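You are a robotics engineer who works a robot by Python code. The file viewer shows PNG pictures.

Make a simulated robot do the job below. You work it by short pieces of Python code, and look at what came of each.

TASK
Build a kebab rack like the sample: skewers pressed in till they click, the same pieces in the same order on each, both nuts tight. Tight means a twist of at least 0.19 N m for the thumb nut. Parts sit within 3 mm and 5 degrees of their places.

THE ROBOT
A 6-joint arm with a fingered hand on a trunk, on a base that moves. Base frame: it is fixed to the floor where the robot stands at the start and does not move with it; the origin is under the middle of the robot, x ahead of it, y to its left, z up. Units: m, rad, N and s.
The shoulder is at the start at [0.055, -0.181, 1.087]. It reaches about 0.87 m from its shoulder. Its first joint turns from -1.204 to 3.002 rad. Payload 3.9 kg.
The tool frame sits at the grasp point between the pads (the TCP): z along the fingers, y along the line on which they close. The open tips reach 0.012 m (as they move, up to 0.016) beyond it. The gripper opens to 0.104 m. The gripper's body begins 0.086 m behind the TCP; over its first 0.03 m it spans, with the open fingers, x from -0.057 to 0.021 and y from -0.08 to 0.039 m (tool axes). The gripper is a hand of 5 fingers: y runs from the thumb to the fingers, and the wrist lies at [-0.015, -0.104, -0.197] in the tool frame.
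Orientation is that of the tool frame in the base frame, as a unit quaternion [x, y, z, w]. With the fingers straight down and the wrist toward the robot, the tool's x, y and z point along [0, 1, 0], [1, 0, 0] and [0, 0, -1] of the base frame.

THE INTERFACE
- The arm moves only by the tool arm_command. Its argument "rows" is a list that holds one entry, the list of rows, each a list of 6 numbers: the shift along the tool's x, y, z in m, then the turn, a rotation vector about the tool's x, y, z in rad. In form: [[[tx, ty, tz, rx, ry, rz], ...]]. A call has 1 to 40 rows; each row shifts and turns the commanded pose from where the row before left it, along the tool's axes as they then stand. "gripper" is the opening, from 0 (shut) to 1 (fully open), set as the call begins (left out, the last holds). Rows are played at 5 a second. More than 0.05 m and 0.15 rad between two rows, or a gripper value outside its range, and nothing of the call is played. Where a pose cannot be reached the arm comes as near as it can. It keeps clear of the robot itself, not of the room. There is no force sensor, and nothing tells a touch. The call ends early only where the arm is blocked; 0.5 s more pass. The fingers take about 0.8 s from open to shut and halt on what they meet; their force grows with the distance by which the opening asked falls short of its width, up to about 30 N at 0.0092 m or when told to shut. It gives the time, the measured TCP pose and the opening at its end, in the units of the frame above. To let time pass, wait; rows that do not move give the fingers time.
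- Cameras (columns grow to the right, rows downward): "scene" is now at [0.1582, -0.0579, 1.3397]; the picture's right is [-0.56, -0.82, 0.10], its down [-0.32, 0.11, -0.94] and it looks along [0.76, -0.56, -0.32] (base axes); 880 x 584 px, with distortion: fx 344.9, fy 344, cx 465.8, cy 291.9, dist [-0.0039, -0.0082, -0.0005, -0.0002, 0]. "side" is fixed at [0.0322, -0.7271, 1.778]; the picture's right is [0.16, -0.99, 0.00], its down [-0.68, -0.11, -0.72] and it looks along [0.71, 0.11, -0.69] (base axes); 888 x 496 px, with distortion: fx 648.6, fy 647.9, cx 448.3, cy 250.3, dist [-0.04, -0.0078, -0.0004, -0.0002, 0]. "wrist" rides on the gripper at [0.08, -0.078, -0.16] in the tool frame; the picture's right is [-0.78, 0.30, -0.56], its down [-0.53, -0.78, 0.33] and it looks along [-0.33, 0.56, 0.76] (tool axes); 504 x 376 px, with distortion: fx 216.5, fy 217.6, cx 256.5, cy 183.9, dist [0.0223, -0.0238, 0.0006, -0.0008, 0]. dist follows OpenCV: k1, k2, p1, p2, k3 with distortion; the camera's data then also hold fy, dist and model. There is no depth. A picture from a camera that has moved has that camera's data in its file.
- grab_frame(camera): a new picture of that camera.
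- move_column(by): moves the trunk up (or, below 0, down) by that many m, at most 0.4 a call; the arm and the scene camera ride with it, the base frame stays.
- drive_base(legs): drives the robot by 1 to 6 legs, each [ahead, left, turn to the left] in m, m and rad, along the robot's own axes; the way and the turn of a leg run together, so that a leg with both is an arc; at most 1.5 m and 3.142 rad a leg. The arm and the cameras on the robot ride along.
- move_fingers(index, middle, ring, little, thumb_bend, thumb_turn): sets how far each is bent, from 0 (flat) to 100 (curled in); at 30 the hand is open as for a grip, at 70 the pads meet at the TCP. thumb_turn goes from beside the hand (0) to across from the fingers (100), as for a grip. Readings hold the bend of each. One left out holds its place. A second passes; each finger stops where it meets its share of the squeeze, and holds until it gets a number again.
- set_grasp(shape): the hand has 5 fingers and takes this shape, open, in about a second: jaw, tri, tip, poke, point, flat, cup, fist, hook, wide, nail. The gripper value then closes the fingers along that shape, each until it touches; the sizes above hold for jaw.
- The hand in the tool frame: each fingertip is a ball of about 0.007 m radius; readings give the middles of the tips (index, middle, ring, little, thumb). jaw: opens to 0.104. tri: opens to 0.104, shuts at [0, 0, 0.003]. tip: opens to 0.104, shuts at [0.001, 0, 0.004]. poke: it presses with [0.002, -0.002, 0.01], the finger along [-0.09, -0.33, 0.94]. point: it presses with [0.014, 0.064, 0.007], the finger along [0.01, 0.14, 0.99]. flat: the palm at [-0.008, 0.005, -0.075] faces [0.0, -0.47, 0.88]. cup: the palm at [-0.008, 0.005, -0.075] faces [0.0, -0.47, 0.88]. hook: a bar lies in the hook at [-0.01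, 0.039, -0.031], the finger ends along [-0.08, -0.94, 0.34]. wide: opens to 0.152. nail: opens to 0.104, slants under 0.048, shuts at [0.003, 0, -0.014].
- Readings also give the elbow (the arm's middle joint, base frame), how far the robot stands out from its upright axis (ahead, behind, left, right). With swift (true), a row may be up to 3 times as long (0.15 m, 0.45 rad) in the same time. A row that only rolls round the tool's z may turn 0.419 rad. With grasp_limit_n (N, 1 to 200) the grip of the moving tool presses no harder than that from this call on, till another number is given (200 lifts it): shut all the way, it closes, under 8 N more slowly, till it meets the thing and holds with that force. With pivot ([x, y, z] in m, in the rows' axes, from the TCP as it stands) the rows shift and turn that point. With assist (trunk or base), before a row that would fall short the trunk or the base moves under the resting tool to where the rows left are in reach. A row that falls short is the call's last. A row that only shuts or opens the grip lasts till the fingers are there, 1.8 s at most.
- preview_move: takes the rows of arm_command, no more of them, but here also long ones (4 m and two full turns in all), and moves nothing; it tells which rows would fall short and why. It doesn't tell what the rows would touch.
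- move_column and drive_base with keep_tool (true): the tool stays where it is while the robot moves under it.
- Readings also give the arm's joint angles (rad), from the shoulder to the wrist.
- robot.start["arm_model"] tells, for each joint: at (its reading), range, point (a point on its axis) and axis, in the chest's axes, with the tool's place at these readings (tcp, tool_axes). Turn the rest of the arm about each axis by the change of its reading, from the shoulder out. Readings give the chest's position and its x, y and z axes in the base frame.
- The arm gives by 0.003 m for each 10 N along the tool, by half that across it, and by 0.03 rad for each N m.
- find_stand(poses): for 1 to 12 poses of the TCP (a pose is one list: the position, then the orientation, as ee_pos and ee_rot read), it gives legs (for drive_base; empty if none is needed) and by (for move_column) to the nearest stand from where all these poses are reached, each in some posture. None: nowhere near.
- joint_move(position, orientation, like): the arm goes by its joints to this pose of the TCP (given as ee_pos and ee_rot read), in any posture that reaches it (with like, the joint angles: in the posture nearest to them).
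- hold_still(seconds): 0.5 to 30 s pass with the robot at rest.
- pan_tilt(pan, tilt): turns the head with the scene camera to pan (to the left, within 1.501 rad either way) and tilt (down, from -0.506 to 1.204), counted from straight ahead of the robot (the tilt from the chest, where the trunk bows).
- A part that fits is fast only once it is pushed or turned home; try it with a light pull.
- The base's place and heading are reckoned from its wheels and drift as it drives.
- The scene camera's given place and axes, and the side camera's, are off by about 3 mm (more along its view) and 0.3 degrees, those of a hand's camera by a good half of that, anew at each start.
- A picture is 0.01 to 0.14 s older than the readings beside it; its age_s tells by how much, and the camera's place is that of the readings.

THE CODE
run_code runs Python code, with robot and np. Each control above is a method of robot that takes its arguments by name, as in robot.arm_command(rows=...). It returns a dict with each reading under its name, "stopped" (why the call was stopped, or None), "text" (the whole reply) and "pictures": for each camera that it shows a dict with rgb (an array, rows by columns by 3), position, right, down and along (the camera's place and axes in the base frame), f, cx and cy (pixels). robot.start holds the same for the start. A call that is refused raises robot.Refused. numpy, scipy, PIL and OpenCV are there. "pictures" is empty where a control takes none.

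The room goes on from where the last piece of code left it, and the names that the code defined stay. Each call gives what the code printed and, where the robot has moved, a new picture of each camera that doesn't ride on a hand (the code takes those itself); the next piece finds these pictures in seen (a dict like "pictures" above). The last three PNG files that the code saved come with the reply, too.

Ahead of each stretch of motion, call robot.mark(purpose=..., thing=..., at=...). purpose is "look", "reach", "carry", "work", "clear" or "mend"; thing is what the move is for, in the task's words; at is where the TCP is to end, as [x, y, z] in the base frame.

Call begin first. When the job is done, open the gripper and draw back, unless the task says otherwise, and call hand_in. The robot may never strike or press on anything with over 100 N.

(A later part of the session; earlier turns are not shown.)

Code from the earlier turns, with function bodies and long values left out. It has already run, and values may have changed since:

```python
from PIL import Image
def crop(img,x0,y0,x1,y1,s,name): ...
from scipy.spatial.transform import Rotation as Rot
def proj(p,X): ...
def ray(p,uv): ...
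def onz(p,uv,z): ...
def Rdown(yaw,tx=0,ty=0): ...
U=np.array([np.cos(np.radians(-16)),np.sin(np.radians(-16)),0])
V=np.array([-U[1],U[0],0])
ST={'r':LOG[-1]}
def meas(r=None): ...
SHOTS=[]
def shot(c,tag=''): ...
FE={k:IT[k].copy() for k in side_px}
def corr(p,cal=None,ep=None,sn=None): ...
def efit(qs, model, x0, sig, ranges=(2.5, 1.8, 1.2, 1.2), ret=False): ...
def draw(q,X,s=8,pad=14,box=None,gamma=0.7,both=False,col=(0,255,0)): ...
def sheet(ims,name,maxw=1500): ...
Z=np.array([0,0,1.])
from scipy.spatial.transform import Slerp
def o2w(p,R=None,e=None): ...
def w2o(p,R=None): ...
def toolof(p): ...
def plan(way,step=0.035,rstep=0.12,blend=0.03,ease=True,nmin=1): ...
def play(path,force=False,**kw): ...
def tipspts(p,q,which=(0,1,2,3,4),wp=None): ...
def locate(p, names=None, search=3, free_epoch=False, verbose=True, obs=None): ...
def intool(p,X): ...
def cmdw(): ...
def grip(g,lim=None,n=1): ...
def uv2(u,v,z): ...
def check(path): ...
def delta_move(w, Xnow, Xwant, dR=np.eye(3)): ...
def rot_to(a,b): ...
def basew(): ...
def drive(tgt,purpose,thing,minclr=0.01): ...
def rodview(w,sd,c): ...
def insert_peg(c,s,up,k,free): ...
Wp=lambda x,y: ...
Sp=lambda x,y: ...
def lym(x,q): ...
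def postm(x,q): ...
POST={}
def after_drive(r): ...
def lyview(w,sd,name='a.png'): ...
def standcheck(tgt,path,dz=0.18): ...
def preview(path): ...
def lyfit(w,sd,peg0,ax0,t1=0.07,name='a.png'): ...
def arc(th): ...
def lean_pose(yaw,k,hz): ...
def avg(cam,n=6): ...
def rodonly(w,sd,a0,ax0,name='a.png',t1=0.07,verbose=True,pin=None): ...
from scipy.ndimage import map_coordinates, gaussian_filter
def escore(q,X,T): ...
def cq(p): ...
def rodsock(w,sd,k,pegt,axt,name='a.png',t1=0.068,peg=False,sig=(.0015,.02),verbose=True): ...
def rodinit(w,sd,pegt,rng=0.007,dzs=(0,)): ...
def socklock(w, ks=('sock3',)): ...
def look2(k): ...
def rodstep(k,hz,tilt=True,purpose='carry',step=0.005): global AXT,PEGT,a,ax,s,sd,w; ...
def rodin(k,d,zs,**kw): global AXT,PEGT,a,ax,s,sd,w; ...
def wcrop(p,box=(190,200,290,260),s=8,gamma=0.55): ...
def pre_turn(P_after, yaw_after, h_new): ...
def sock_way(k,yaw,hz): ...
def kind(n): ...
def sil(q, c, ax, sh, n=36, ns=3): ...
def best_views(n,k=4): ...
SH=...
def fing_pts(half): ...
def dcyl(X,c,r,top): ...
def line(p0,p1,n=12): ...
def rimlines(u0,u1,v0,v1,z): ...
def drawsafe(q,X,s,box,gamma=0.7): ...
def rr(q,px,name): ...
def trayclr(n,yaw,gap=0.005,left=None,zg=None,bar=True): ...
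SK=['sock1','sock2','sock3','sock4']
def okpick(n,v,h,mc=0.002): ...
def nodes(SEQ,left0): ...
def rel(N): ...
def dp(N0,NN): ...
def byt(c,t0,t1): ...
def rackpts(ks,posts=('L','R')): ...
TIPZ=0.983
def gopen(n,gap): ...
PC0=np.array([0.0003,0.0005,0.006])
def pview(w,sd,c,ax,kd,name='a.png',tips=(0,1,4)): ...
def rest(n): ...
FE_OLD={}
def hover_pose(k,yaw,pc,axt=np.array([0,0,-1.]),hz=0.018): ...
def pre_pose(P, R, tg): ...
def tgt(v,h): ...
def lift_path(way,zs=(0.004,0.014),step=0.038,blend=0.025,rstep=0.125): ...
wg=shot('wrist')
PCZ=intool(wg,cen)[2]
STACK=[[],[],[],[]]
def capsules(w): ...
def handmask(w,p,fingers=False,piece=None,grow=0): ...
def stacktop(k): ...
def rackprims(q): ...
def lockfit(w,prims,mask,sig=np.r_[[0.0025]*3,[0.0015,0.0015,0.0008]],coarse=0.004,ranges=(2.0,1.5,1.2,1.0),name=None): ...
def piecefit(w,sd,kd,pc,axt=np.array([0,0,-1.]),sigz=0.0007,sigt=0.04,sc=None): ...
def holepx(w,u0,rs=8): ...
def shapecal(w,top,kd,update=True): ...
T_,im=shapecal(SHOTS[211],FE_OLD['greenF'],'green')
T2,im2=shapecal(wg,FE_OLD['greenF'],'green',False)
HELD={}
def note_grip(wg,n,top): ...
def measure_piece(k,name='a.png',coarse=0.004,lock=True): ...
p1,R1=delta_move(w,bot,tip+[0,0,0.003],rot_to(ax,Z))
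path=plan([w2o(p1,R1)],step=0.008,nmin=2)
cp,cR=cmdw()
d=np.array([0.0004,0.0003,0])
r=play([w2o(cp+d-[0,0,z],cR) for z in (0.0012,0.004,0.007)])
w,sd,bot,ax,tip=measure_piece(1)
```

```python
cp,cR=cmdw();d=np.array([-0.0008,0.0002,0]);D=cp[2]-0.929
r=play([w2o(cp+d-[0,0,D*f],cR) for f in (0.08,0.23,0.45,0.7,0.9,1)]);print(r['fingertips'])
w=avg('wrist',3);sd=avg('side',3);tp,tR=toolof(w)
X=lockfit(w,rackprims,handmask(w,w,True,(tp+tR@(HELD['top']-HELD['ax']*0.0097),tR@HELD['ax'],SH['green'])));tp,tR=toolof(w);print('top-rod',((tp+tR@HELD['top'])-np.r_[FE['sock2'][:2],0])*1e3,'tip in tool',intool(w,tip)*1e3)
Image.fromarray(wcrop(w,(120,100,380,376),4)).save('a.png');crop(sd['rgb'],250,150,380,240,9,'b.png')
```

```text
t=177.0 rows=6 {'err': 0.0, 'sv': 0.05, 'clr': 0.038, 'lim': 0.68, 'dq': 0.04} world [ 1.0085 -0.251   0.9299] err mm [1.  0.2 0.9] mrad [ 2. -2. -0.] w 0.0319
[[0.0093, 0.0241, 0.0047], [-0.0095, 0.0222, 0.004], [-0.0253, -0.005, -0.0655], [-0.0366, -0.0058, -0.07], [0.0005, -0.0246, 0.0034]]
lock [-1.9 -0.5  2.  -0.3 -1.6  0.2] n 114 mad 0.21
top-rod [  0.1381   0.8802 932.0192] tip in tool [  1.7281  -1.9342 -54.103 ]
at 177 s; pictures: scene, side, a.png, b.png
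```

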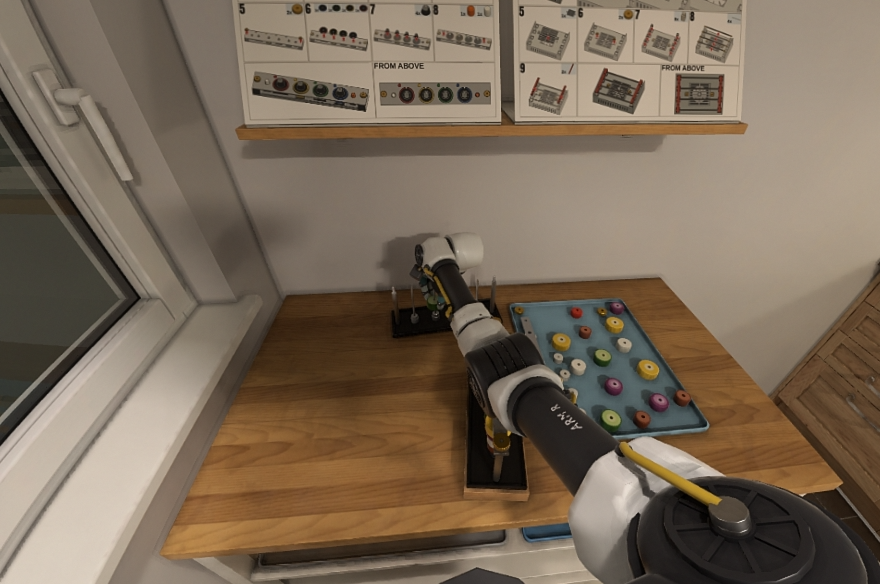

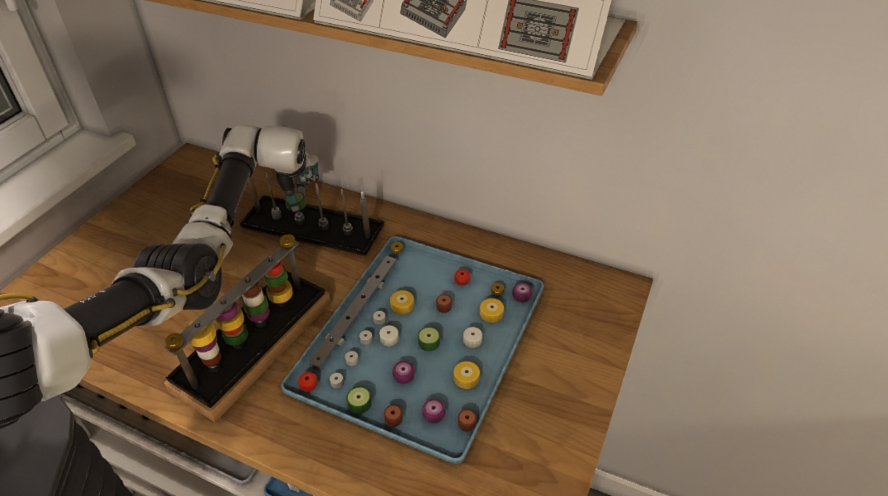

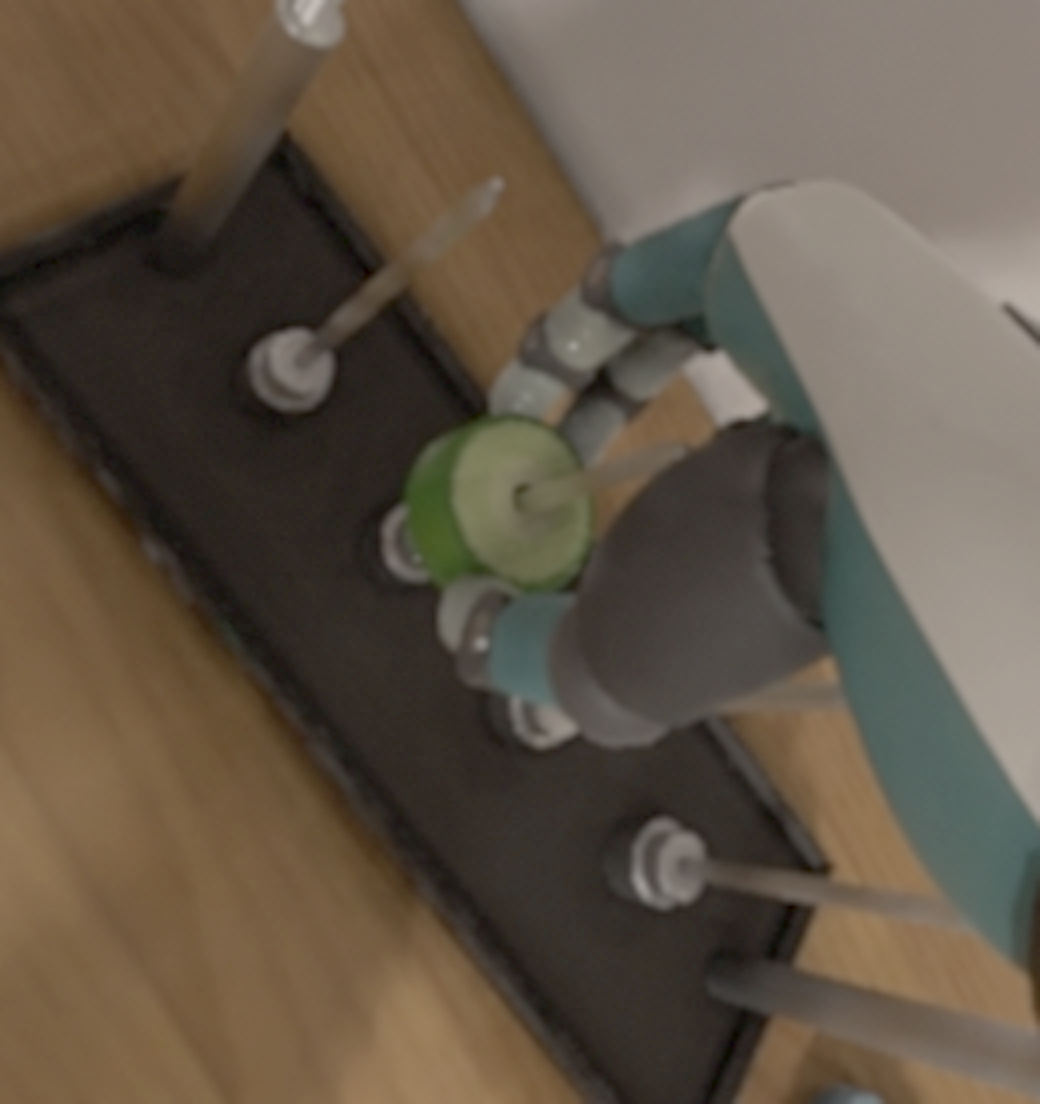

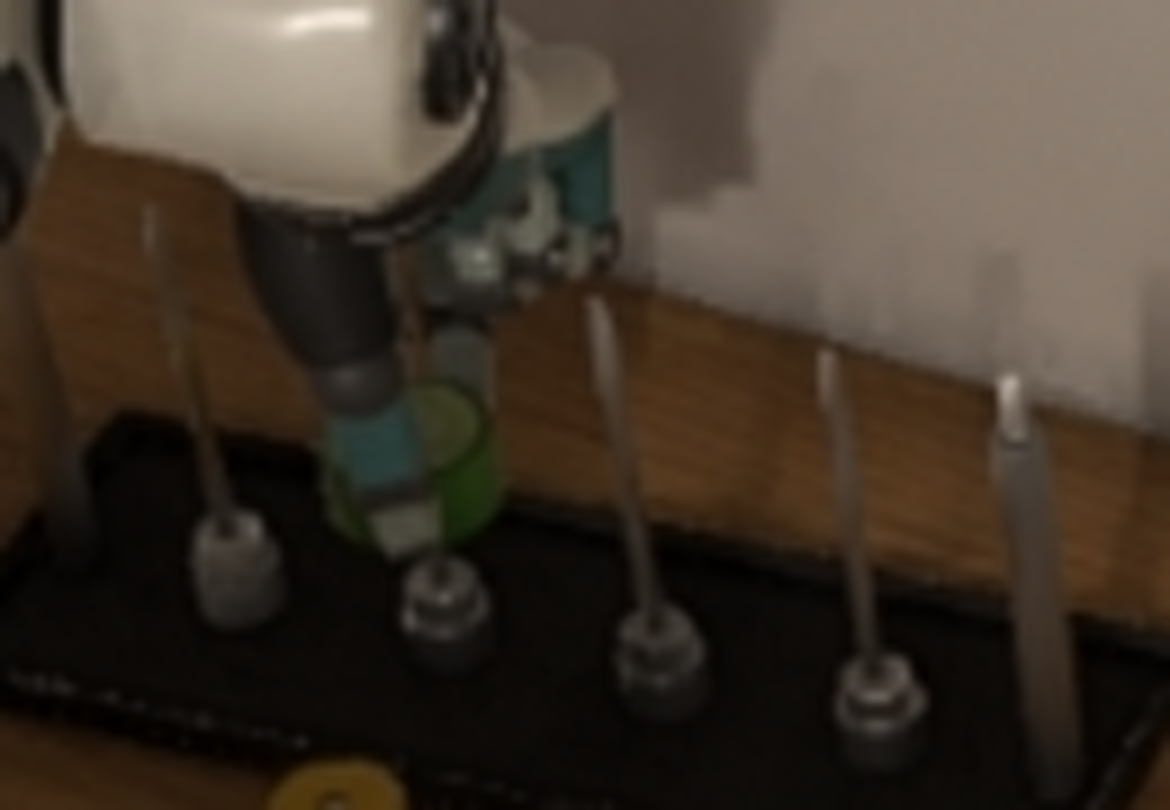

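```python
def rackclr(path,half,piece=None,skip=None):
    # least gap of fingers (and held piece) to rods, posts, stacks and things in the tray along a path (odometry poses)
    P,Rr=fing_pts(half);P=np.vstack([P,[[-0.025,-0.007,-0.056],[-0.037,-0.008,-0.062],[-0.026,0.004,-0.041],[-0.040,0.002,-0.049],[-0.028,0.025,-0.045],[-0.046,0.02,-0.052],[0,-0.045,-0.05]]]);Rr=np.r_[Rr,[.0075]*6,.012]
    if piece:
        a_=np.linspace(0,6.28,12);P=np.vstack([P,np.c_[np.cos(a_)*(piece-.003),np.sin(a_)*(piece-.003),np.full(12,0.0135)]]);Rr=np.r_[Rr,[.003]*12]
    pp=[ST['cmd']]+list(path);best=9
    for (p0,R0),(p1,R1) in zip(pp,pp[1:]):
        for t in(.33,.66,1):
            p,R=o2w(p0+(p1-p0)*t,R1 if t>.5 else R0);X=p+P@R.T;D=[dcyl(X,POST[s_],0.006,0.973) for s_ in 'LR']+[dcyl(X,POST[s_],0.003,0.988) for s_ in 'LR']
            for k in range(4):
                D.append(dcyl(X,FE[SK[k]],0.0025,TIPZ))
                if STACK[k] and k!=skip: D.append(dcyl(X,FE[SK[k]],max(SH[s_][0] for s_ in STACK[k]),stacktop(k)))
            best=min(best,(np.min(D,0)-Rr).min())
    return round(float(best),4)
def safe_play(path,half,piece=None,skip=None,minc=0.012,minr=0.003,**kw):
    ck=check(path);rc=rackclr(path,half,piece,skip)
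    if ck['clr']<minc or rc<minr or ck['err']>6e-4 or ck['sv']<0.022: raise RuntimeError(f'unsafe {ck} rack {rc}')
    print('rack gap',rc,end=' ');return play(path,**kw)
def same(tg):
    b=basew();return np.linalg.norm(tg[:2]-b[:2])<0.012 and abs(tg[2]-b[2])<0.035
def pick_end(n,yaw,dz=0):
    Rg=Rdown(yaw);return FE[n]-[0,0,0.0097]-Rg@PC0+[0,0,dz],Rg
def leave_and_reach(k,n,yaw,v,h,gap=0.007,dz=0,hover=False):
    kd=HELD['kd'];g_rel=min(1,(2*SH[kd][0]+0.009)/0.104);g=gopen(n,gap);cp,cR=cmdw();tg=tgt(v,h);pe,Rg=pick_end(n,yaw,dz);up=np.r_[cp[:2],1.014]
    if kd and (len(STACK[k])<4): STACK[k].append(kd)
    ap=[(pe+[0,0,0.05],Rg),(pe+[0,0,0.022],Rg)] if hover else [(pe+[0,0,0.045],Rg),(pe,Rg)]
    name=kind(n)+' piece'
    if same(tg):
        y0=np.degrees(np.arctan2(cR[1,1],cR[0,1]));vv=cp@V;f=(vv+0.16)/(vv-pe@V)
        way=[(up,cR),(uv2(min(1.03,cp@U),-0.155,1.014),Rdown(y0+(yaw-y0)*f*0.8))]+ap
        path=[w2o(cp,cR)]+plan([w2o(*a_) for a_ in way],step=0.04,blend=0.025,rstep=0.125)
        robot.mark(purpose='reach',thing=name,at=[float(a_) for a_ in path[-1][0]])
        r=safe_play(path,max(g,g_rel)*0.052+0.007,skip=k,gripper=max(g,g_rel))
    else:
        path=[w2o(cp,cR)]+plan([w2o(up,cR)],step=0.035)
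        robot.mark(purpose='clear',thing=kd+' piece',at=[float(a_) for a_ in path[-1][0]])
        r=safe_play(path,g_rel*0.052+0.007,skip=k,gripper=g_rel)
        drive(tg,'reach',name)
        path=plan([w2o(*a_) for a_ in ap],step=0.04,blend=0.025,rstep=0.125)
        robot.mark(purpose='reach',thing=name,at=[float(a_) for a_ in path[-1][0]])
        r=safe_play(path,g*0.052+0.007,gripper=g)
    return look_pick(n,not same(tg) or True)
def look_pick(n,fe=False):
    w=shot('wrist');locate(w,[k for k in FE if 'sock' not in k and k!=n]);sd=shot('side');q=corr(w)
    T_=onz(q,holepx(w,proj(q,FE[n])[0],7),FE[n][2]);cen=T_-[0,0,0.0097];print('piece in tool',(intool(w,cen)*1e3).round(1),'vs map',((T_-FE[n])*1e3).round(1))
    ims=[draw(corr(p),np.vstack([sil(corr(p),cen,Z,SH[kind(n)])[0],[T_],tipspts(w,corr(p),(0,1,4))]),s_,12,gamma=0.6) for p,s_ in((w,4),(sd,6))]
    sheet(ims+[wcrop(sd,(240,160,385,255),5,0.7)],'a.png',1800);return w,cen
n='brownF';w,cen=leave_and_reach(1,n,5,0.025,30,gap=0.009)
```

```text
rack gap 0.0118 t=181.5 rows=17 {'err': 0.0, 'sv': 0.038, 'clr': 0.036, 'lim': 0.63, 'dq': 0.14} world [ 0.8146 -0.5908  0.8793] err mm [-2.1  0.4 -2.1] mrad [-1.  1.  1.] w 0.0461
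shot 229: n=3 med=0.24 sn [-0.5 -0.9  2.9  1.3  0.1 -0.2] ep [-1.3  1.6 -0.9] out ['yellowL', 'bar6']
piece in tool [-0.1 -0.3  4.5] vs map [ 0.6 -0.   0. ]
at 181 s; pictures: scene, side, a.png
```

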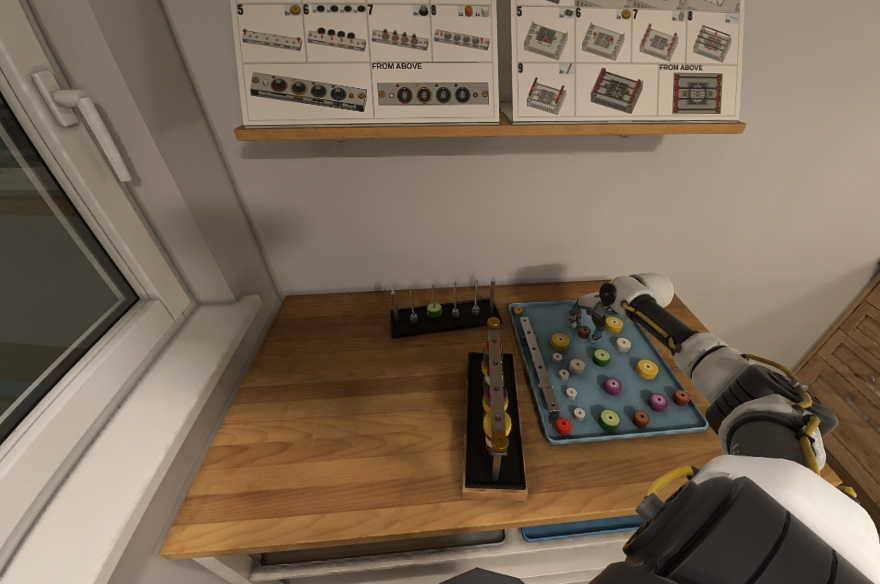

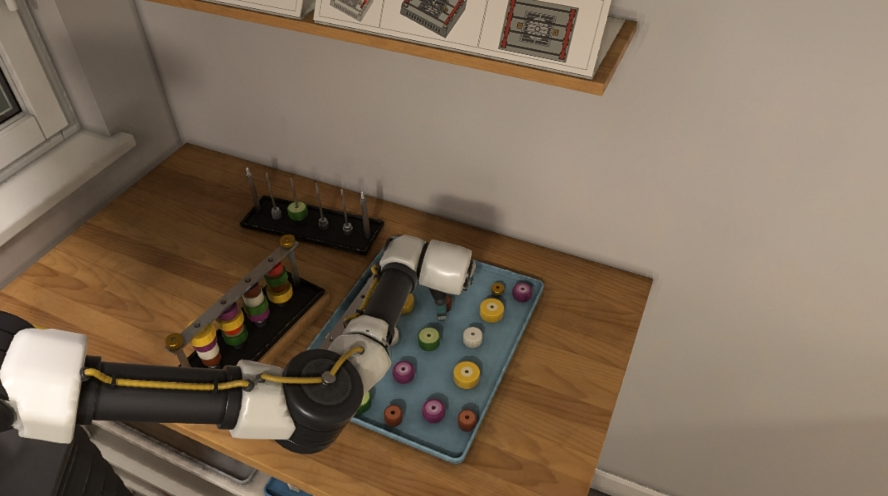

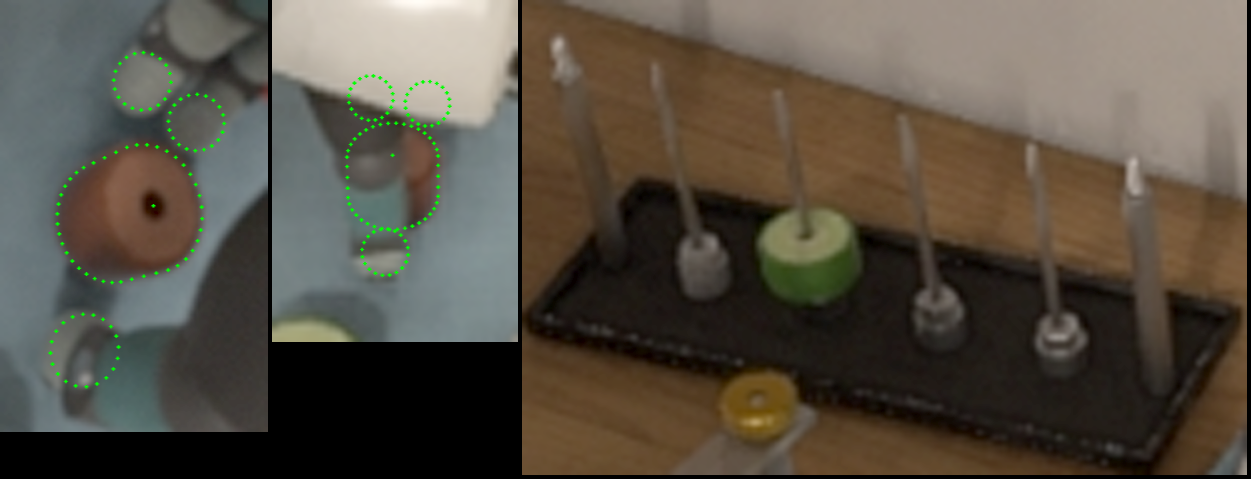

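```python
def grip_piece(n,w0,cen0,force=8):
    r=grip(0,force);wg=avg('wrist',2);locate(wg,[k for k in FE if 'sock' not in k and k!=n],verbose=False)
    top=FE[n].copy();note_grip(wg,n,top);z0=intool(w0,cen0+[0,0,0.0097])[2];z1=HELD['top'][2]
    # mean height of the two readings, along the hole's ray
    tp,tR=toolof(wg);o,d=ray(corr(wg),HELD['uh']);o=(o-tp)@tR;d=d@tR;HELD['top']=o+d*((z0+z1)/2-o[2])/d[2]
    HELD['ax']=(HELD['ax']+Z@toolof(w0)[1])/2;HELD['ax']/=np.linalg.norm(HELD['ax']);HELD['width']=r['gripper_width'];rest(n)
    print('z before/after',round(z0*1e3,1),round(z1*1e3,1),'top',(HELD['top']*1e3).round(1));return r
def carry_piece(k,yaw,v,h,hz=0.006):
    kd=HELD['kd'];Rp=SH[kd][0];pc=HELD['top']-HELD['ax']*0.0097;tg=tgt(v,h);cp,cR=cmdw();name=kd+' piece';y0=np.degrees(np.arctan2(cR[1,1],cR[0,1]))
    P,R=hover_pose(k,yaw,pc,HELD['ax'],hz);Ph,_=hover_pose(k,yaw,pc,HELD['ax'],0.018)
    robot.mark(purpose='carry',thing=name,at=[float(a_) for a_ in w2o(P)])
    if same(tg):
        f=(-0.165-cp@V)/(P@V-cp@V)
        way=[(cp+[0,0,0.055],cR),(uv2(min(1.03,P@U),-0.165,Ph[2]),Rdown(y0+(yaw-y0)*min(1,f*1.3))),(Ph+[0,0,0.002],R),(P,R)]
        path=lift_path(way,step=0.04);path=path+path[-1:]
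        r=safe_play(path,Rp+0.007,Rp,minr=0.002)
    else:
        P1,R1=pre_pose(Ph,R,tg);way=[(cp+[0,0,0.055],cR)]
        if P1@V>-0.165: way+=[(uv2(min(1.03,P1@U),-0.175,Ph[2]),Slerp([0,1],Rot.from_matrix(np.array([cR,R1])))(0.85).as_matrix())]
        r=safe_play(lift_path(way+[(P1,R1)],step=0.04),Rp+0.007,Rp,minr=0.002)
        if abs(r['gripper_width']-HELD['width'])>0.003: raise RuntimeError('grip changed')
        drive(tg,'carry',name)
    print('width',ST['r']['gripper_width'],HELD['width']);return measure_piece(k)
r=grip_piece(n,w,cen)
w,sd,bot,ax,tip=carry_piece(0,5,0.025,30)
```

```text
t 182.8 w 0.0217 [63.0, 62.0, 96.0, 97.0, 60.0, 100.0] [[0.0095, 0.016, 0.0033], [-0.0091, 0.0171, 0.0037], [-0.0253, -0.0075, -0.0563], [-0.0359, -0.0079, -0.0636], [-0.0004, -0.0211, 0.003]]
grip: top in tool [ 0.5 -2.6 -4.7] moved [-2.  0.  0.]
z before/after -5.2 -4.7 top [ 0.6 -2.7 -4.9]
rack gap 0.0061 t=186.7 rows=18 {'err': 0.0, 'sv': 0.036, 'clr': 0.037, 'lim': 0.55, 'dq': 0.15} world [ 1.0192 -0.1952  1.0037] err mm [0.9 0.2 0.2] mrad [-1.  4. -2.] w 0.0211
width 0.0211 0.0217
lock [ 0.7  0.  -3.1 -0.4 -1.   0.5] n 173 mad 0.27
bottom hole - tip [ 2.01 -0.75  7.74] axis [0.004 0.001 1.   ] | hole px moved [-0.38 -0.35] | side: left,up [-0.6 -1.5] +- [0.3 0.3]
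at 187 s; pictures: scene, side, a.png
```

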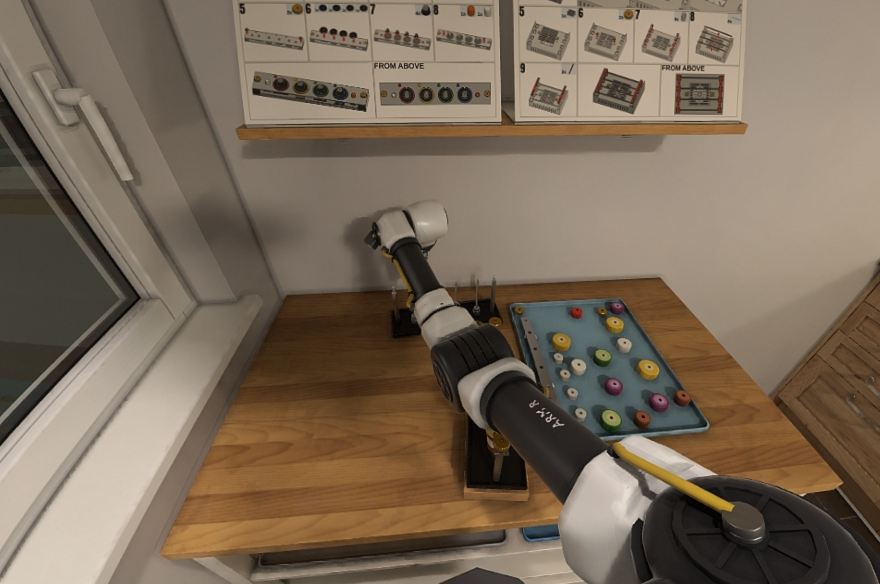

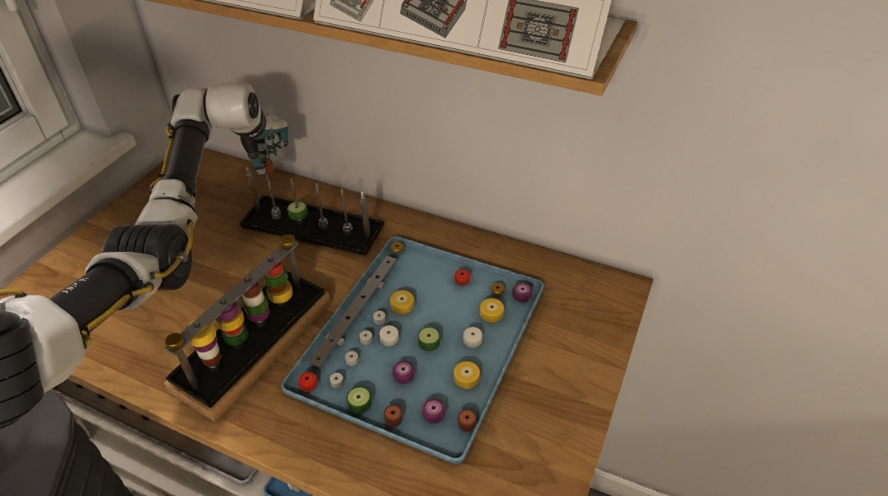

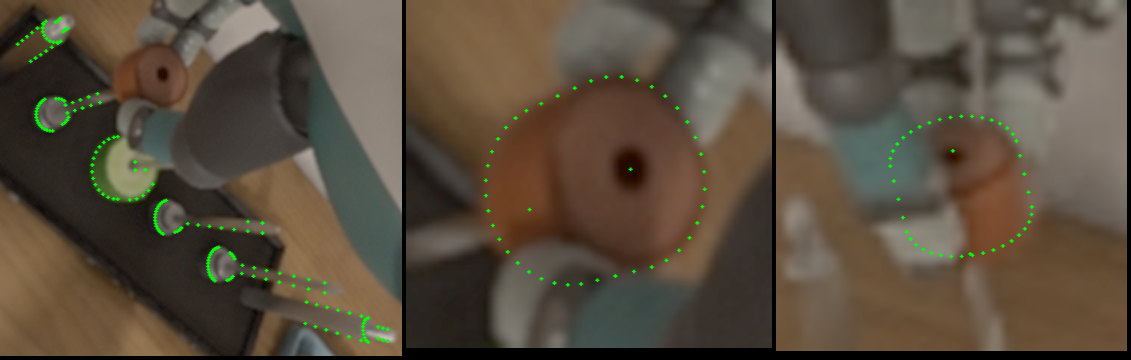

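```python
def measure_piece(k,name='a.png',coarse=0.004,lock=True):
    w=avg('wrist',3);sd=avg('side',4);tp,tR=toolof(w);kd=HELD['kd'];sh=SH[kd]
    X=lockfit(w,rackprims,handmask(w,w,True,(tp+tR@(HELD['top']-HELD['ax']*sh[1]),tR@HELD['ax'],sh)),coarse=coarse)
    tp,tR=toolof(w);q=corr(w);uh=holepx(w,HELD['uh'],5);o,d=ray(q,uh);ax=tR@HELD['ax'];t0=tp+tR@HELD['top'];top=o+d*((t0-o)@ax)/(d@ax)
    qs_=cq(sd);qs_['mask']=handmask(w,sd,grow=1);c=top-ax*sh[1];lat=np.cross(Z,c-qs_['position']);lat/=np.linalg.norm(lat)
    x,s_=efit([qs_],lambda x,q:sil(q,c+lat*x[0]+Z*x[1],ax,sh,n=44,ns=3),[0,0],[.001,.001],ranges=(1.5,1.2,1))
    dn=d/-d[2];J=np.linalg.lstsq(np.c_[proj(qs_,c+lat*1e-3)[0]-proj(qs_,c)[0],proj(qs_,c+Z*1e-3)[0]-proj(qs_,c)[0]],proj(qs_,c+dn*1e-3)[0]-proj(qs_,c)[0],rcond=None)[0]
    sg=np.hypot(s_,0.0008);de=np.clip((J*x/sg**2).sum()/((J*J/sg**2).sum()+1/0.0008**2),-0.001,0.001);top=top+dn*de;c=top-ax*sh[1]
    tip=np.r_[FE[SK[k]][:2],TIPZ];bot=top-ax*2*sh[1];HELD['du']=uh-HELD['uh']
    print('bottom hole - tip',((bot-tip)*1e3).round(2),'axis',ax.round(3),'| hole px moved',(uh-HELD['uh']).round(2),'| side: left,up',(x*1e3).round(1),'lower by',round(de*1e3,2))
    ims=[draw(q_,np.vstack([sil(q_,c,ax,sh)[0],[top,tip]]),s2,12,gamma=0.6) for q_,s2 in((q,6),(qs_,9))]
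    sheet([draw(q,X,2,8,gamma=0.6)]+ims,name,1800);return w,sd,bot,ax,tip
def onto_tip(k,w,bot,ax,tip,depth=0.005):
    cp,cR=cmdw();err=o2w(meas()[0])-cp;dR=rot_to(ax,Z) if np.hypot(*ax[:2])>0.012 else np.eye(3)
    p1,R1=delta_move(w,bot,np.r_[tip[:2],bot[2]],dR);p1[:2]+=0.3*err[:2];H=bot[2]-tip[2];du0=HELD['du'].copy();wd0=ST['r']['gripper_width']
    hs=[H*0.6,0.0025] if H>0.009 else [max(0.003,H*0.65)]
    zs=hs+[0.001,-0.002,-depth];path=[w2o(cp+(p1-cp)*(0.75 if (i==0 and len(hs)>1) else 1)+[0,0,z-H],R1) for i,z in enumerate(zs)]
    robot.mark(purpose='carry',thing=HELD['kd']+' piece',at=[float(a_) for a_ in w2o(np.r_[p1[:2],rel_z(k)])])
    r=play(path);w,sd,bot,ax,tip=measure_piece(k,coarse=0.003)
    ok=np.linalg.norm(HELD['du']-du0)<0.9 and np.hypot(*(bot-tip)[:2])<0.0024 and bot[2]-tip[2]<-0.003
    print('threaded' if ok else 'CHECK', 'dz lag',round((meas()[0]-ST['cmd'][0])[2]*1e3,1));return ok,w,bot,tip
def rel_z(k):
    # TCP height at which to let go
    z=stacktop(k)+0.0015+2*0.0097+HELD['top'][2];return max(z,0.940 if k==3 else 0.919)
def slide_down(k,w,bot,tip):
    cp,cR=cmdw();tp,tR=toolof(w);d=np.r_[(tip-bot)[:2]*0.7,0];D=tp[2]-rel_z(k)
    fs=(0.08,0.23,0.45,0.7,0.9,1) if D>0.055 else (0.1,0.33,0.65,0.9,1) if D>0.035 else (0.15,0.5,0.85,1)
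    path=[w2o(cp+d-[0,0,D*f],cR) for f in fs];r=play(path);print('lowered',round(D*1e3),r['fingertips'])
    return r
w,sd,bot,ax,tip=measure_piece(0)
ok,w,bot,tip=onto_tip(0,w,bot,ax,tip)
```

```text
lock [ 0.6  0.3 -3.2 -0.3 -0.9  0.5] n 172 mad 0.27
bottom hole - tip [ 2.18 -0.75  7.65] axis [0.004 0.001 1.   ] | hole px moved [-0.38 -0.37] | side: left,up [ 0.3 -0.7] lower by 0.17
t=187.9 rows=4 {'err': 0.0, 'sv': 0.064, 'clr': 0.052, 'lim': 0.55, 'dq': 0.01} world [ 1.0156 -0.1952  0.9914] err mm [-0.8 -0.6  0.6] mrad [-2.  6.  1.] w 0.0211
lock [ 1.5  0.  -2.4  1.4 -1.3  0.6] n 144 mad 0.26
bottom hole - tip [-0.82 -0.65 -6.45] axis [ 0.004 -0.001  1.   ] | hole px moved [-0.37 -0.36] | side: left,up [-0.1 -1.2] lower by 0.46
threaded dz lag 0.6
at 188 s; pictures: scene, side, a.png
```

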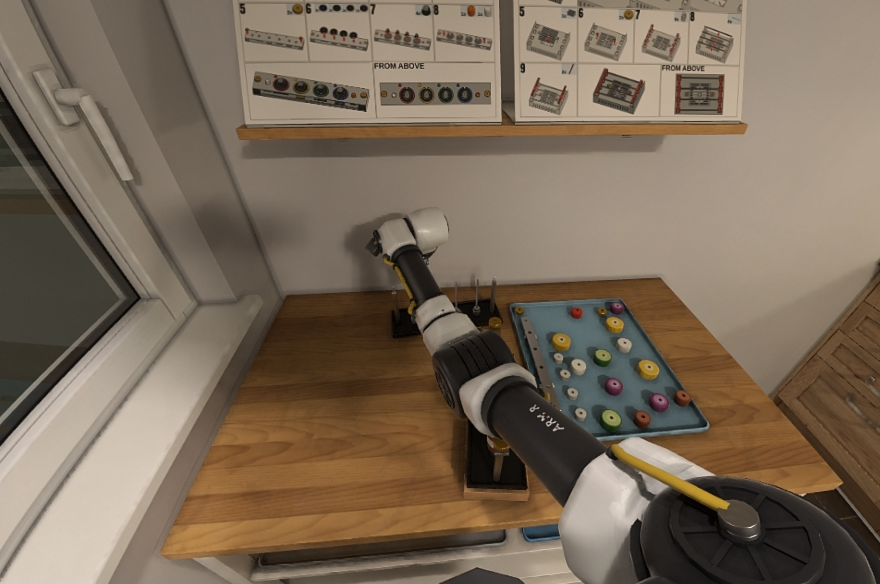

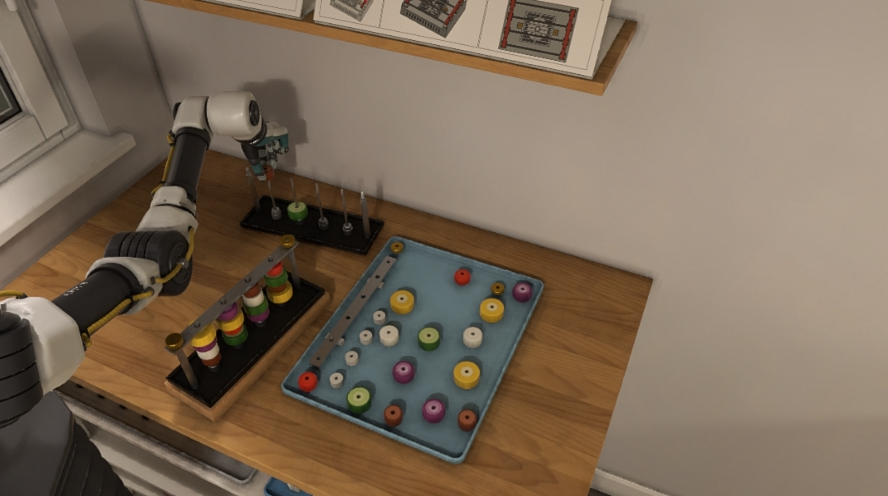

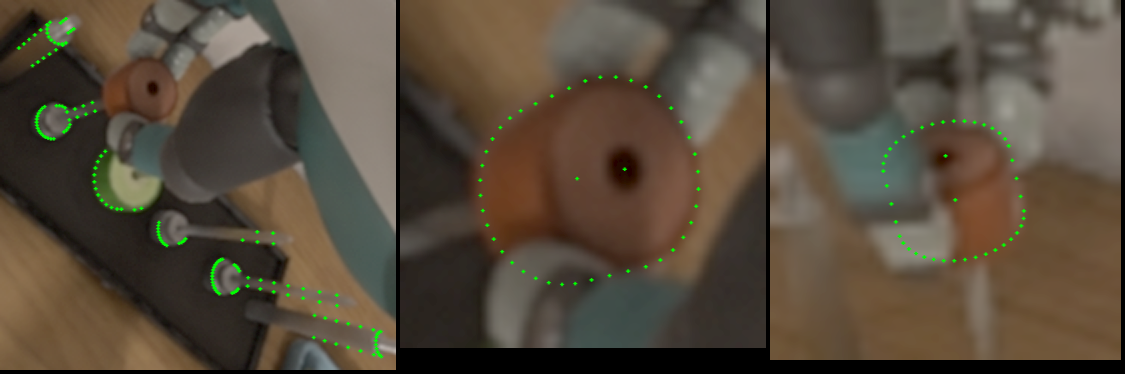

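```python
r=slide_down(0,w,bot,tip);wlow=shot('wrist');Image.fromarray(wcrop(wlow,(120,100,380,376),3)).save('b.png')
if abs((meas()[0]-ST['cmd'][0])[2])<0.003:
    n='yellowL';w,cen=leave_and_reach(0,n,15,0.025,30,gap=0.008)
```

```text
t=189.3 rows=6 {'err': 0.0, 'sv': 0.049, 'clr': 0.042, 'lim': 0.55, 'dq': 0.05} world [ 1.0173 -0.1939  0.9183] err mm [ 0.4  0.2 -0.1] mrad [-2.  6.  1.] w 0.0214
lowered 72 [[0.0091, 0.0171, 0.0032], [-0.0091, 0.0171, 0.0037], [-0.0244, -0.0039, -0.0657], [-0.037, -0.0059, -0.0699], [-0.0007, -0.0212, 0.0031]]
rack gap 0.0094 t=194.0 rows=17 {'err': 0.0, 'sv': 0.035, 'clr': 0.034, 'lim': 0.55, 'dq': 0.23} world [ 0.8071 -0.5126  0.8813] err mm [-1.2  1.5 -0.1] mrad [ 3.  0. -2.] w 0.0606
shot 239: n=3 med=0.33 sn [ 0.7 -0.1 -0.4  0.6  0.4 -0.4] ep [-1.3  1.6 -0.9] out ['bar5']
piece in tool [-0.4 -0.8  6.7] vs map [ 0.  -0.4  0. ]
at 194 s; pictures: scene, side, b.png, a.png
```

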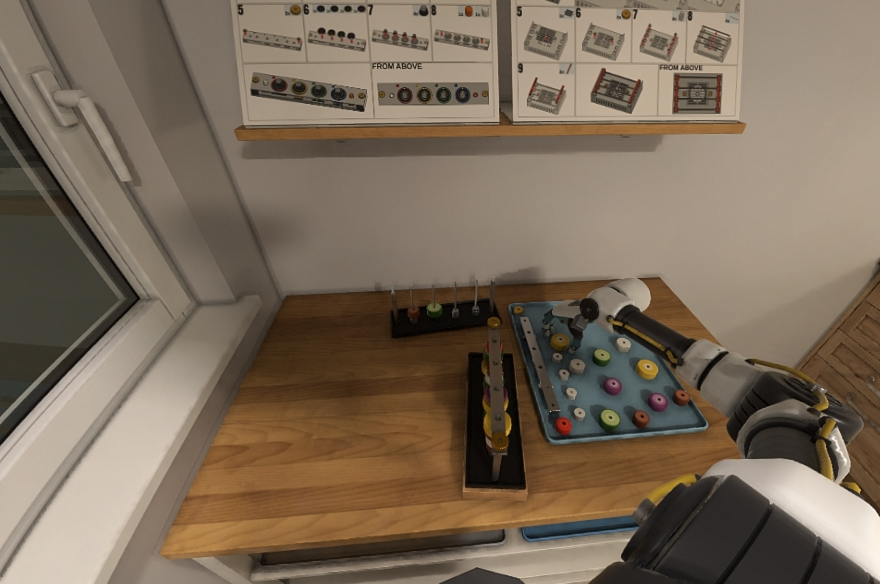

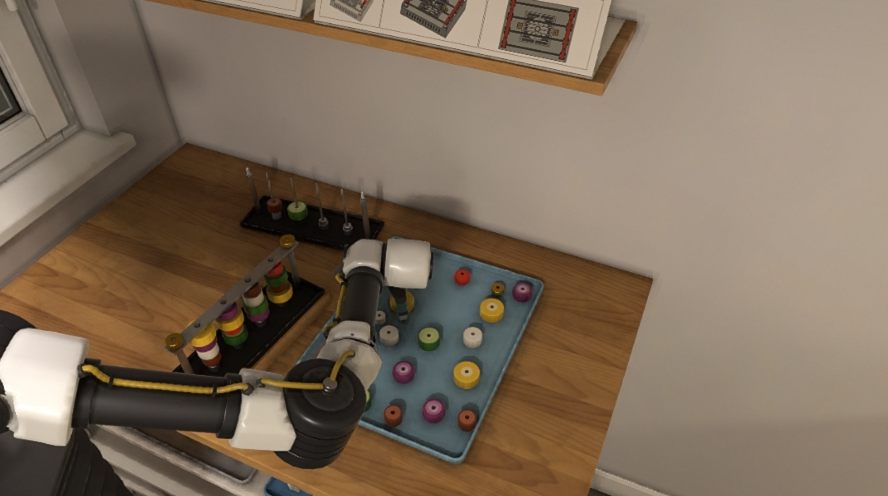

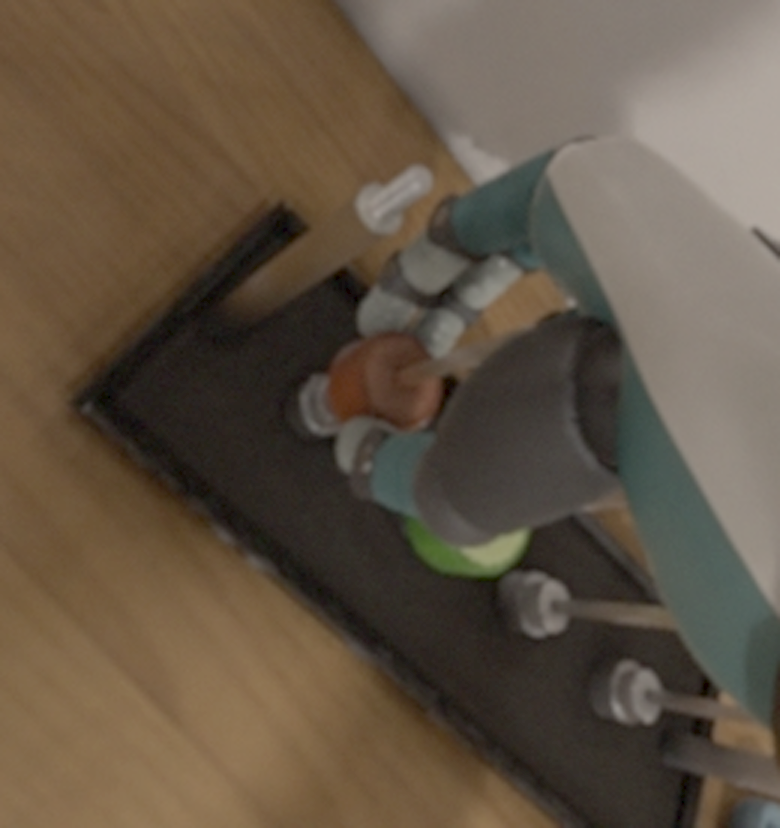

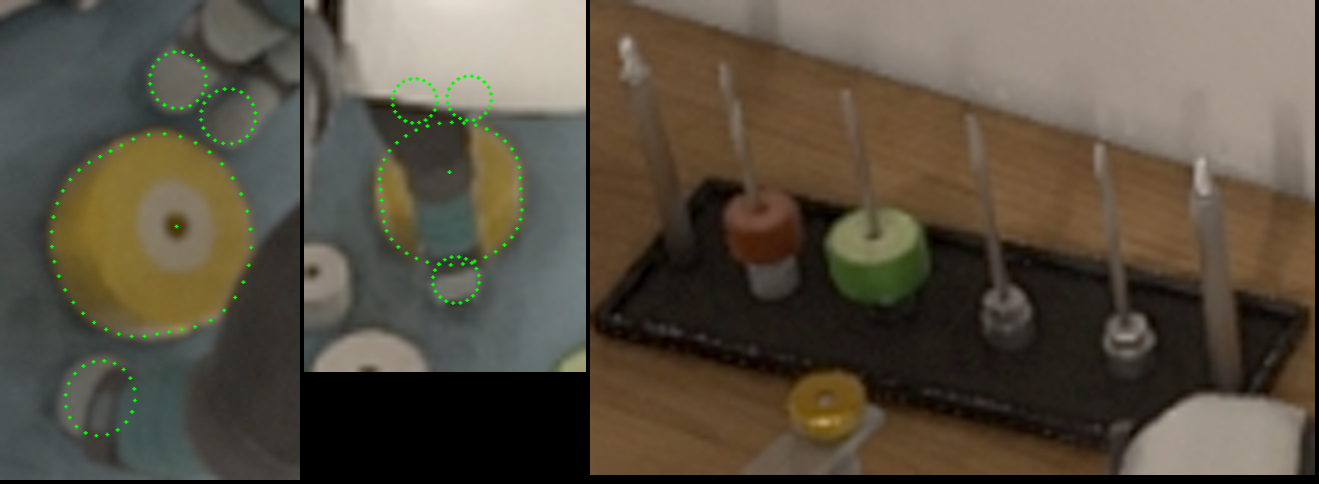

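```python
SH['yellow'][0]=0.022
def thread(k,w,bot,ax,tip,maxoff=0.0035):
    off=np.hypot(*(bot-tip)[:2])
    if off>maxoff or bot[2]-tip[2]>0.012:
        cp,cR=cmdw();err=o2w(meas()[0])-cp;p1,R1=delta_move(w,bot,tip+[0,0,0.0045],rot_to(ax,Z) if np.hypot(*ax[:2])>0.012 else np.eye(3));p1[:2]+=0.3*err[:2]
        path=plan([w2o(p1,R1)],step=0.01,nmin=2);robot.mark(purpose='carry',thing=HELD['kd']+' piece',at=[float(a_) for a_ in path[-1][0]]);r=play(path+path[-1:])
        w,sd,bot,ax,tip=measure_piece(k,coarse=0.003)
        if np.hypot(*(bot-tip)[:2])>maxoff: return False,w,bot,tip
    return onto_tip(k,w,bot,ax,tip)
r=grip_piece(n,w,cen)
w,sd,bot,ax,tip=carry_piece(3,15,0.025,30)
ok=False
if np.linalg.norm(HELD['du'])<1.0: ok,w,bot,tip=thread(3,w,bot,ax,tip)
```

```text
t 195.7 w 0.037 [57.0, 57.0, 98.0, 99.0, 55.0, 100.0] [[0.009, 0.0244, 0.0042], [-0.0101, 0.0239, 0.0042], [-0.0247, -0.0073, -0.0606], [-0.0358, -0.0078, -0.0656], [0.0015, -0.0278, 0.0021]]
grip: top in tool [ 0.2 -2.  -2.9] moved [-1.5 -0.6  0. ]
z before/after -3.0 -2.9 top [ 0.2 -2.  -2.9]
rack gap 0.0137 t=198.5 rows=13 {'err': 0.0, 'sv': 0.034, 'clr': 0.04, 'lim': 0.64, 'dq': 0.25} world [ 0.9915 -0.361   1.005 ] err mm [ 0.6 -0.9 -0.5] mrad [0. 0. 1.] w 0.0364
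width 0.0364 0.037
lock [-0.8 -0.9 -1.1  0.5  0.6 -0.9] n 148 mad 0.36
bottom hole - tip [ 1.76 -0.87  5.45] axis [-0.     0.001  1.   ] | hole px moved [0.29 0.53] | side: left,up [0.8 0.3] lower by -0.37
t=199.6 rows=4 {'err': 0.0, 'sv': 0.053, 'clr': 0.066, 'lim': 0.71, 'dq': 0.01} world [ 0.9892 -0.3595  0.9945] err mm [-0.1  0.  -0.5] mrad [0. 0. 1.] w 0.0364
lock [-2.1 -0.1 -0.2  0.7  0.5 -0.9] n 148 mad 0.32
bottom hole - tip [-0.49 -0.22 -4.99] axis [-0.002  0.002  1.   ] | hole px moved [0.28 0.53] | side: left,up [0.7 0.8] lower by -0.49
threaded dz lag -0.5
at 200 s; pictures: scene, side, a.png
```

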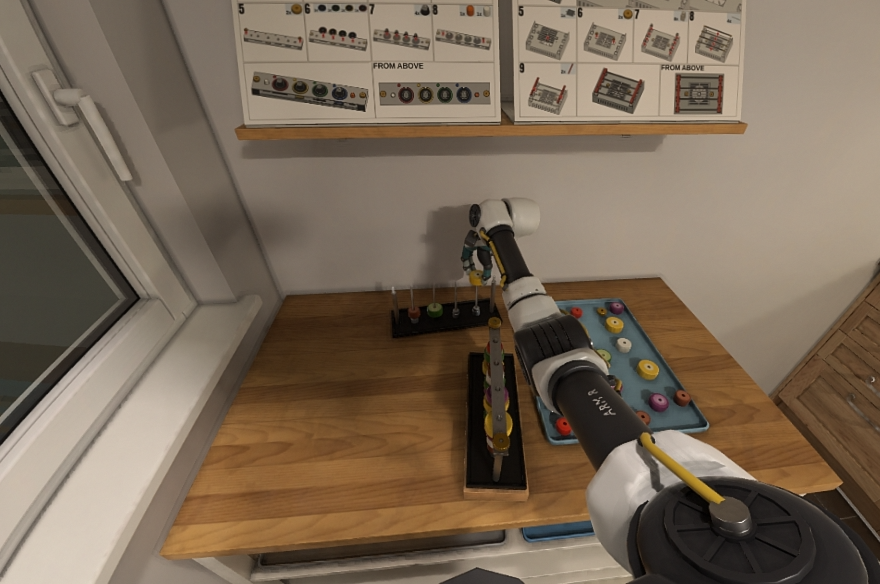

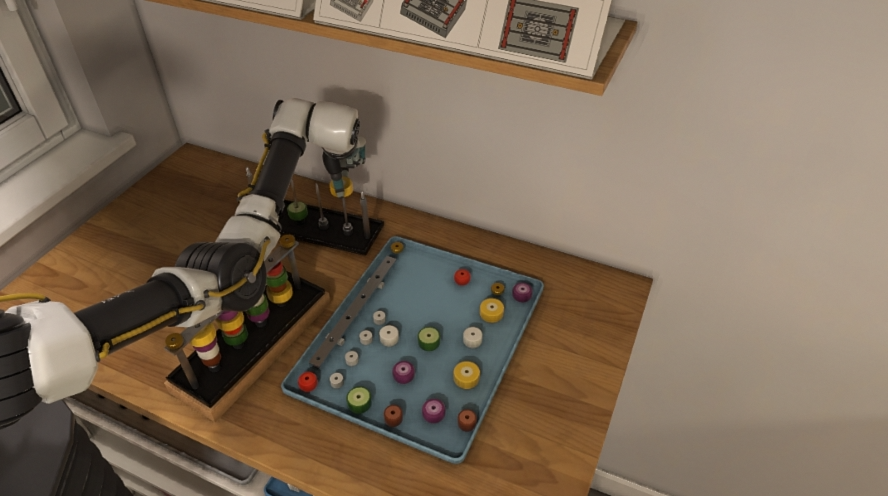

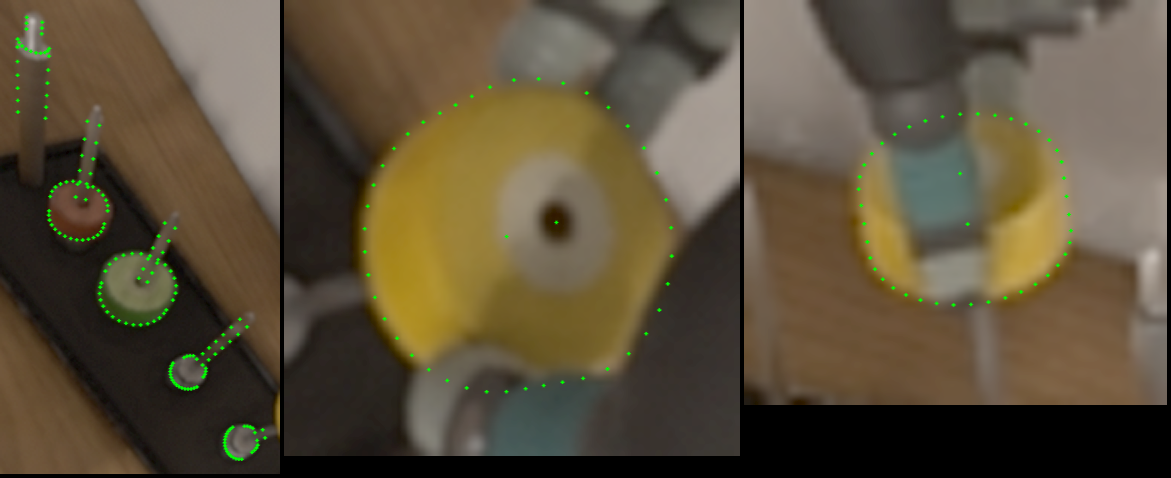

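```python
cp,cR=cmdw();print('gap at release',rackclr([w2o(np.r_[cp[:2],rel_z(3)],cR)],0.031,skip=3))
r=slide_down(3,w,bot,tip);wlow=shot('wrist');sdl=shot('side');sheet([wcrop(wlow,(120,100,380,376),3),wcrop(sdl,(300,160,390,250),9)],'b.png',1800)
if abs((meas()[0]-ST['cmd'][0])[2])<0.003:
    n='purpleM';w,cen=leave_and_reach(3,n,-15,0.025,5,gap=0.009)
```

```text
gap at release 0.0087
t=201.1 rows=5 {'err': 0.0, 'sv': 0.045, 'clr': 0.061, 'lim': 0.74, 'dq': 0.05} world [ 0.9912 -0.3585  0.942 ] err mm [1.5 0.8 1. ] mrad [0. 0. 1.] w 0.0364
lowered 54 [[0.009, 0.0244, 0.0042], [-0.0101, 0.0239, 0.0042], [-0.0255, -0.0038, -0.0667], [-0.0373, -0.0038, -0.0718], [-0.0002, -0.0275, 0.003]]
rack gap 0.0098 t=203.1 rows=5 {'err': 0.0, 'sv': 0.044, 'clr': 0.056, 'lim': 0.69, 'dq': 0.06} world [ 0.9878 -0.3596  1.0145] err mm [-1.9 -0.3  0.5] mrad [-1. -1. -2.] w 0.0523
shot 248: n=16 med=0.13 sn [-0.1 -0.6  0.  -0.  -0.   0.1] ep [-1.8  2.4  4.7] out []
t=205.0 drive [ 0.    -0.    -0.437] clr 0.052 base u,v,h 0.256 0.0231 4.75 tcp [ 0.7842 -0.643   1.0142]
rack gap 0.2706 t=207.8 rows=8 {'err': 0.0, 'sv': 0.065, 'clr': 0.036, 'lim': 0.62, 'dq': 0.2} world [ 0.6542 -0.5504  0.8813] err mm [ 0.  -2.1  0. ] mrad [-1.  2. -0.] w 0.0537
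shot 249: n=10 med=0.31 sn [-0.9 -1.8  3.5  2.  -0.7  0.5] ep [-1.8  2.4  4.7] out []
piece in tool [ 2.4 -3.4  6.8] vs map [-0.3  0.3  0. ]
at 208 s; pictures: scene, side, b.png, a.png
```

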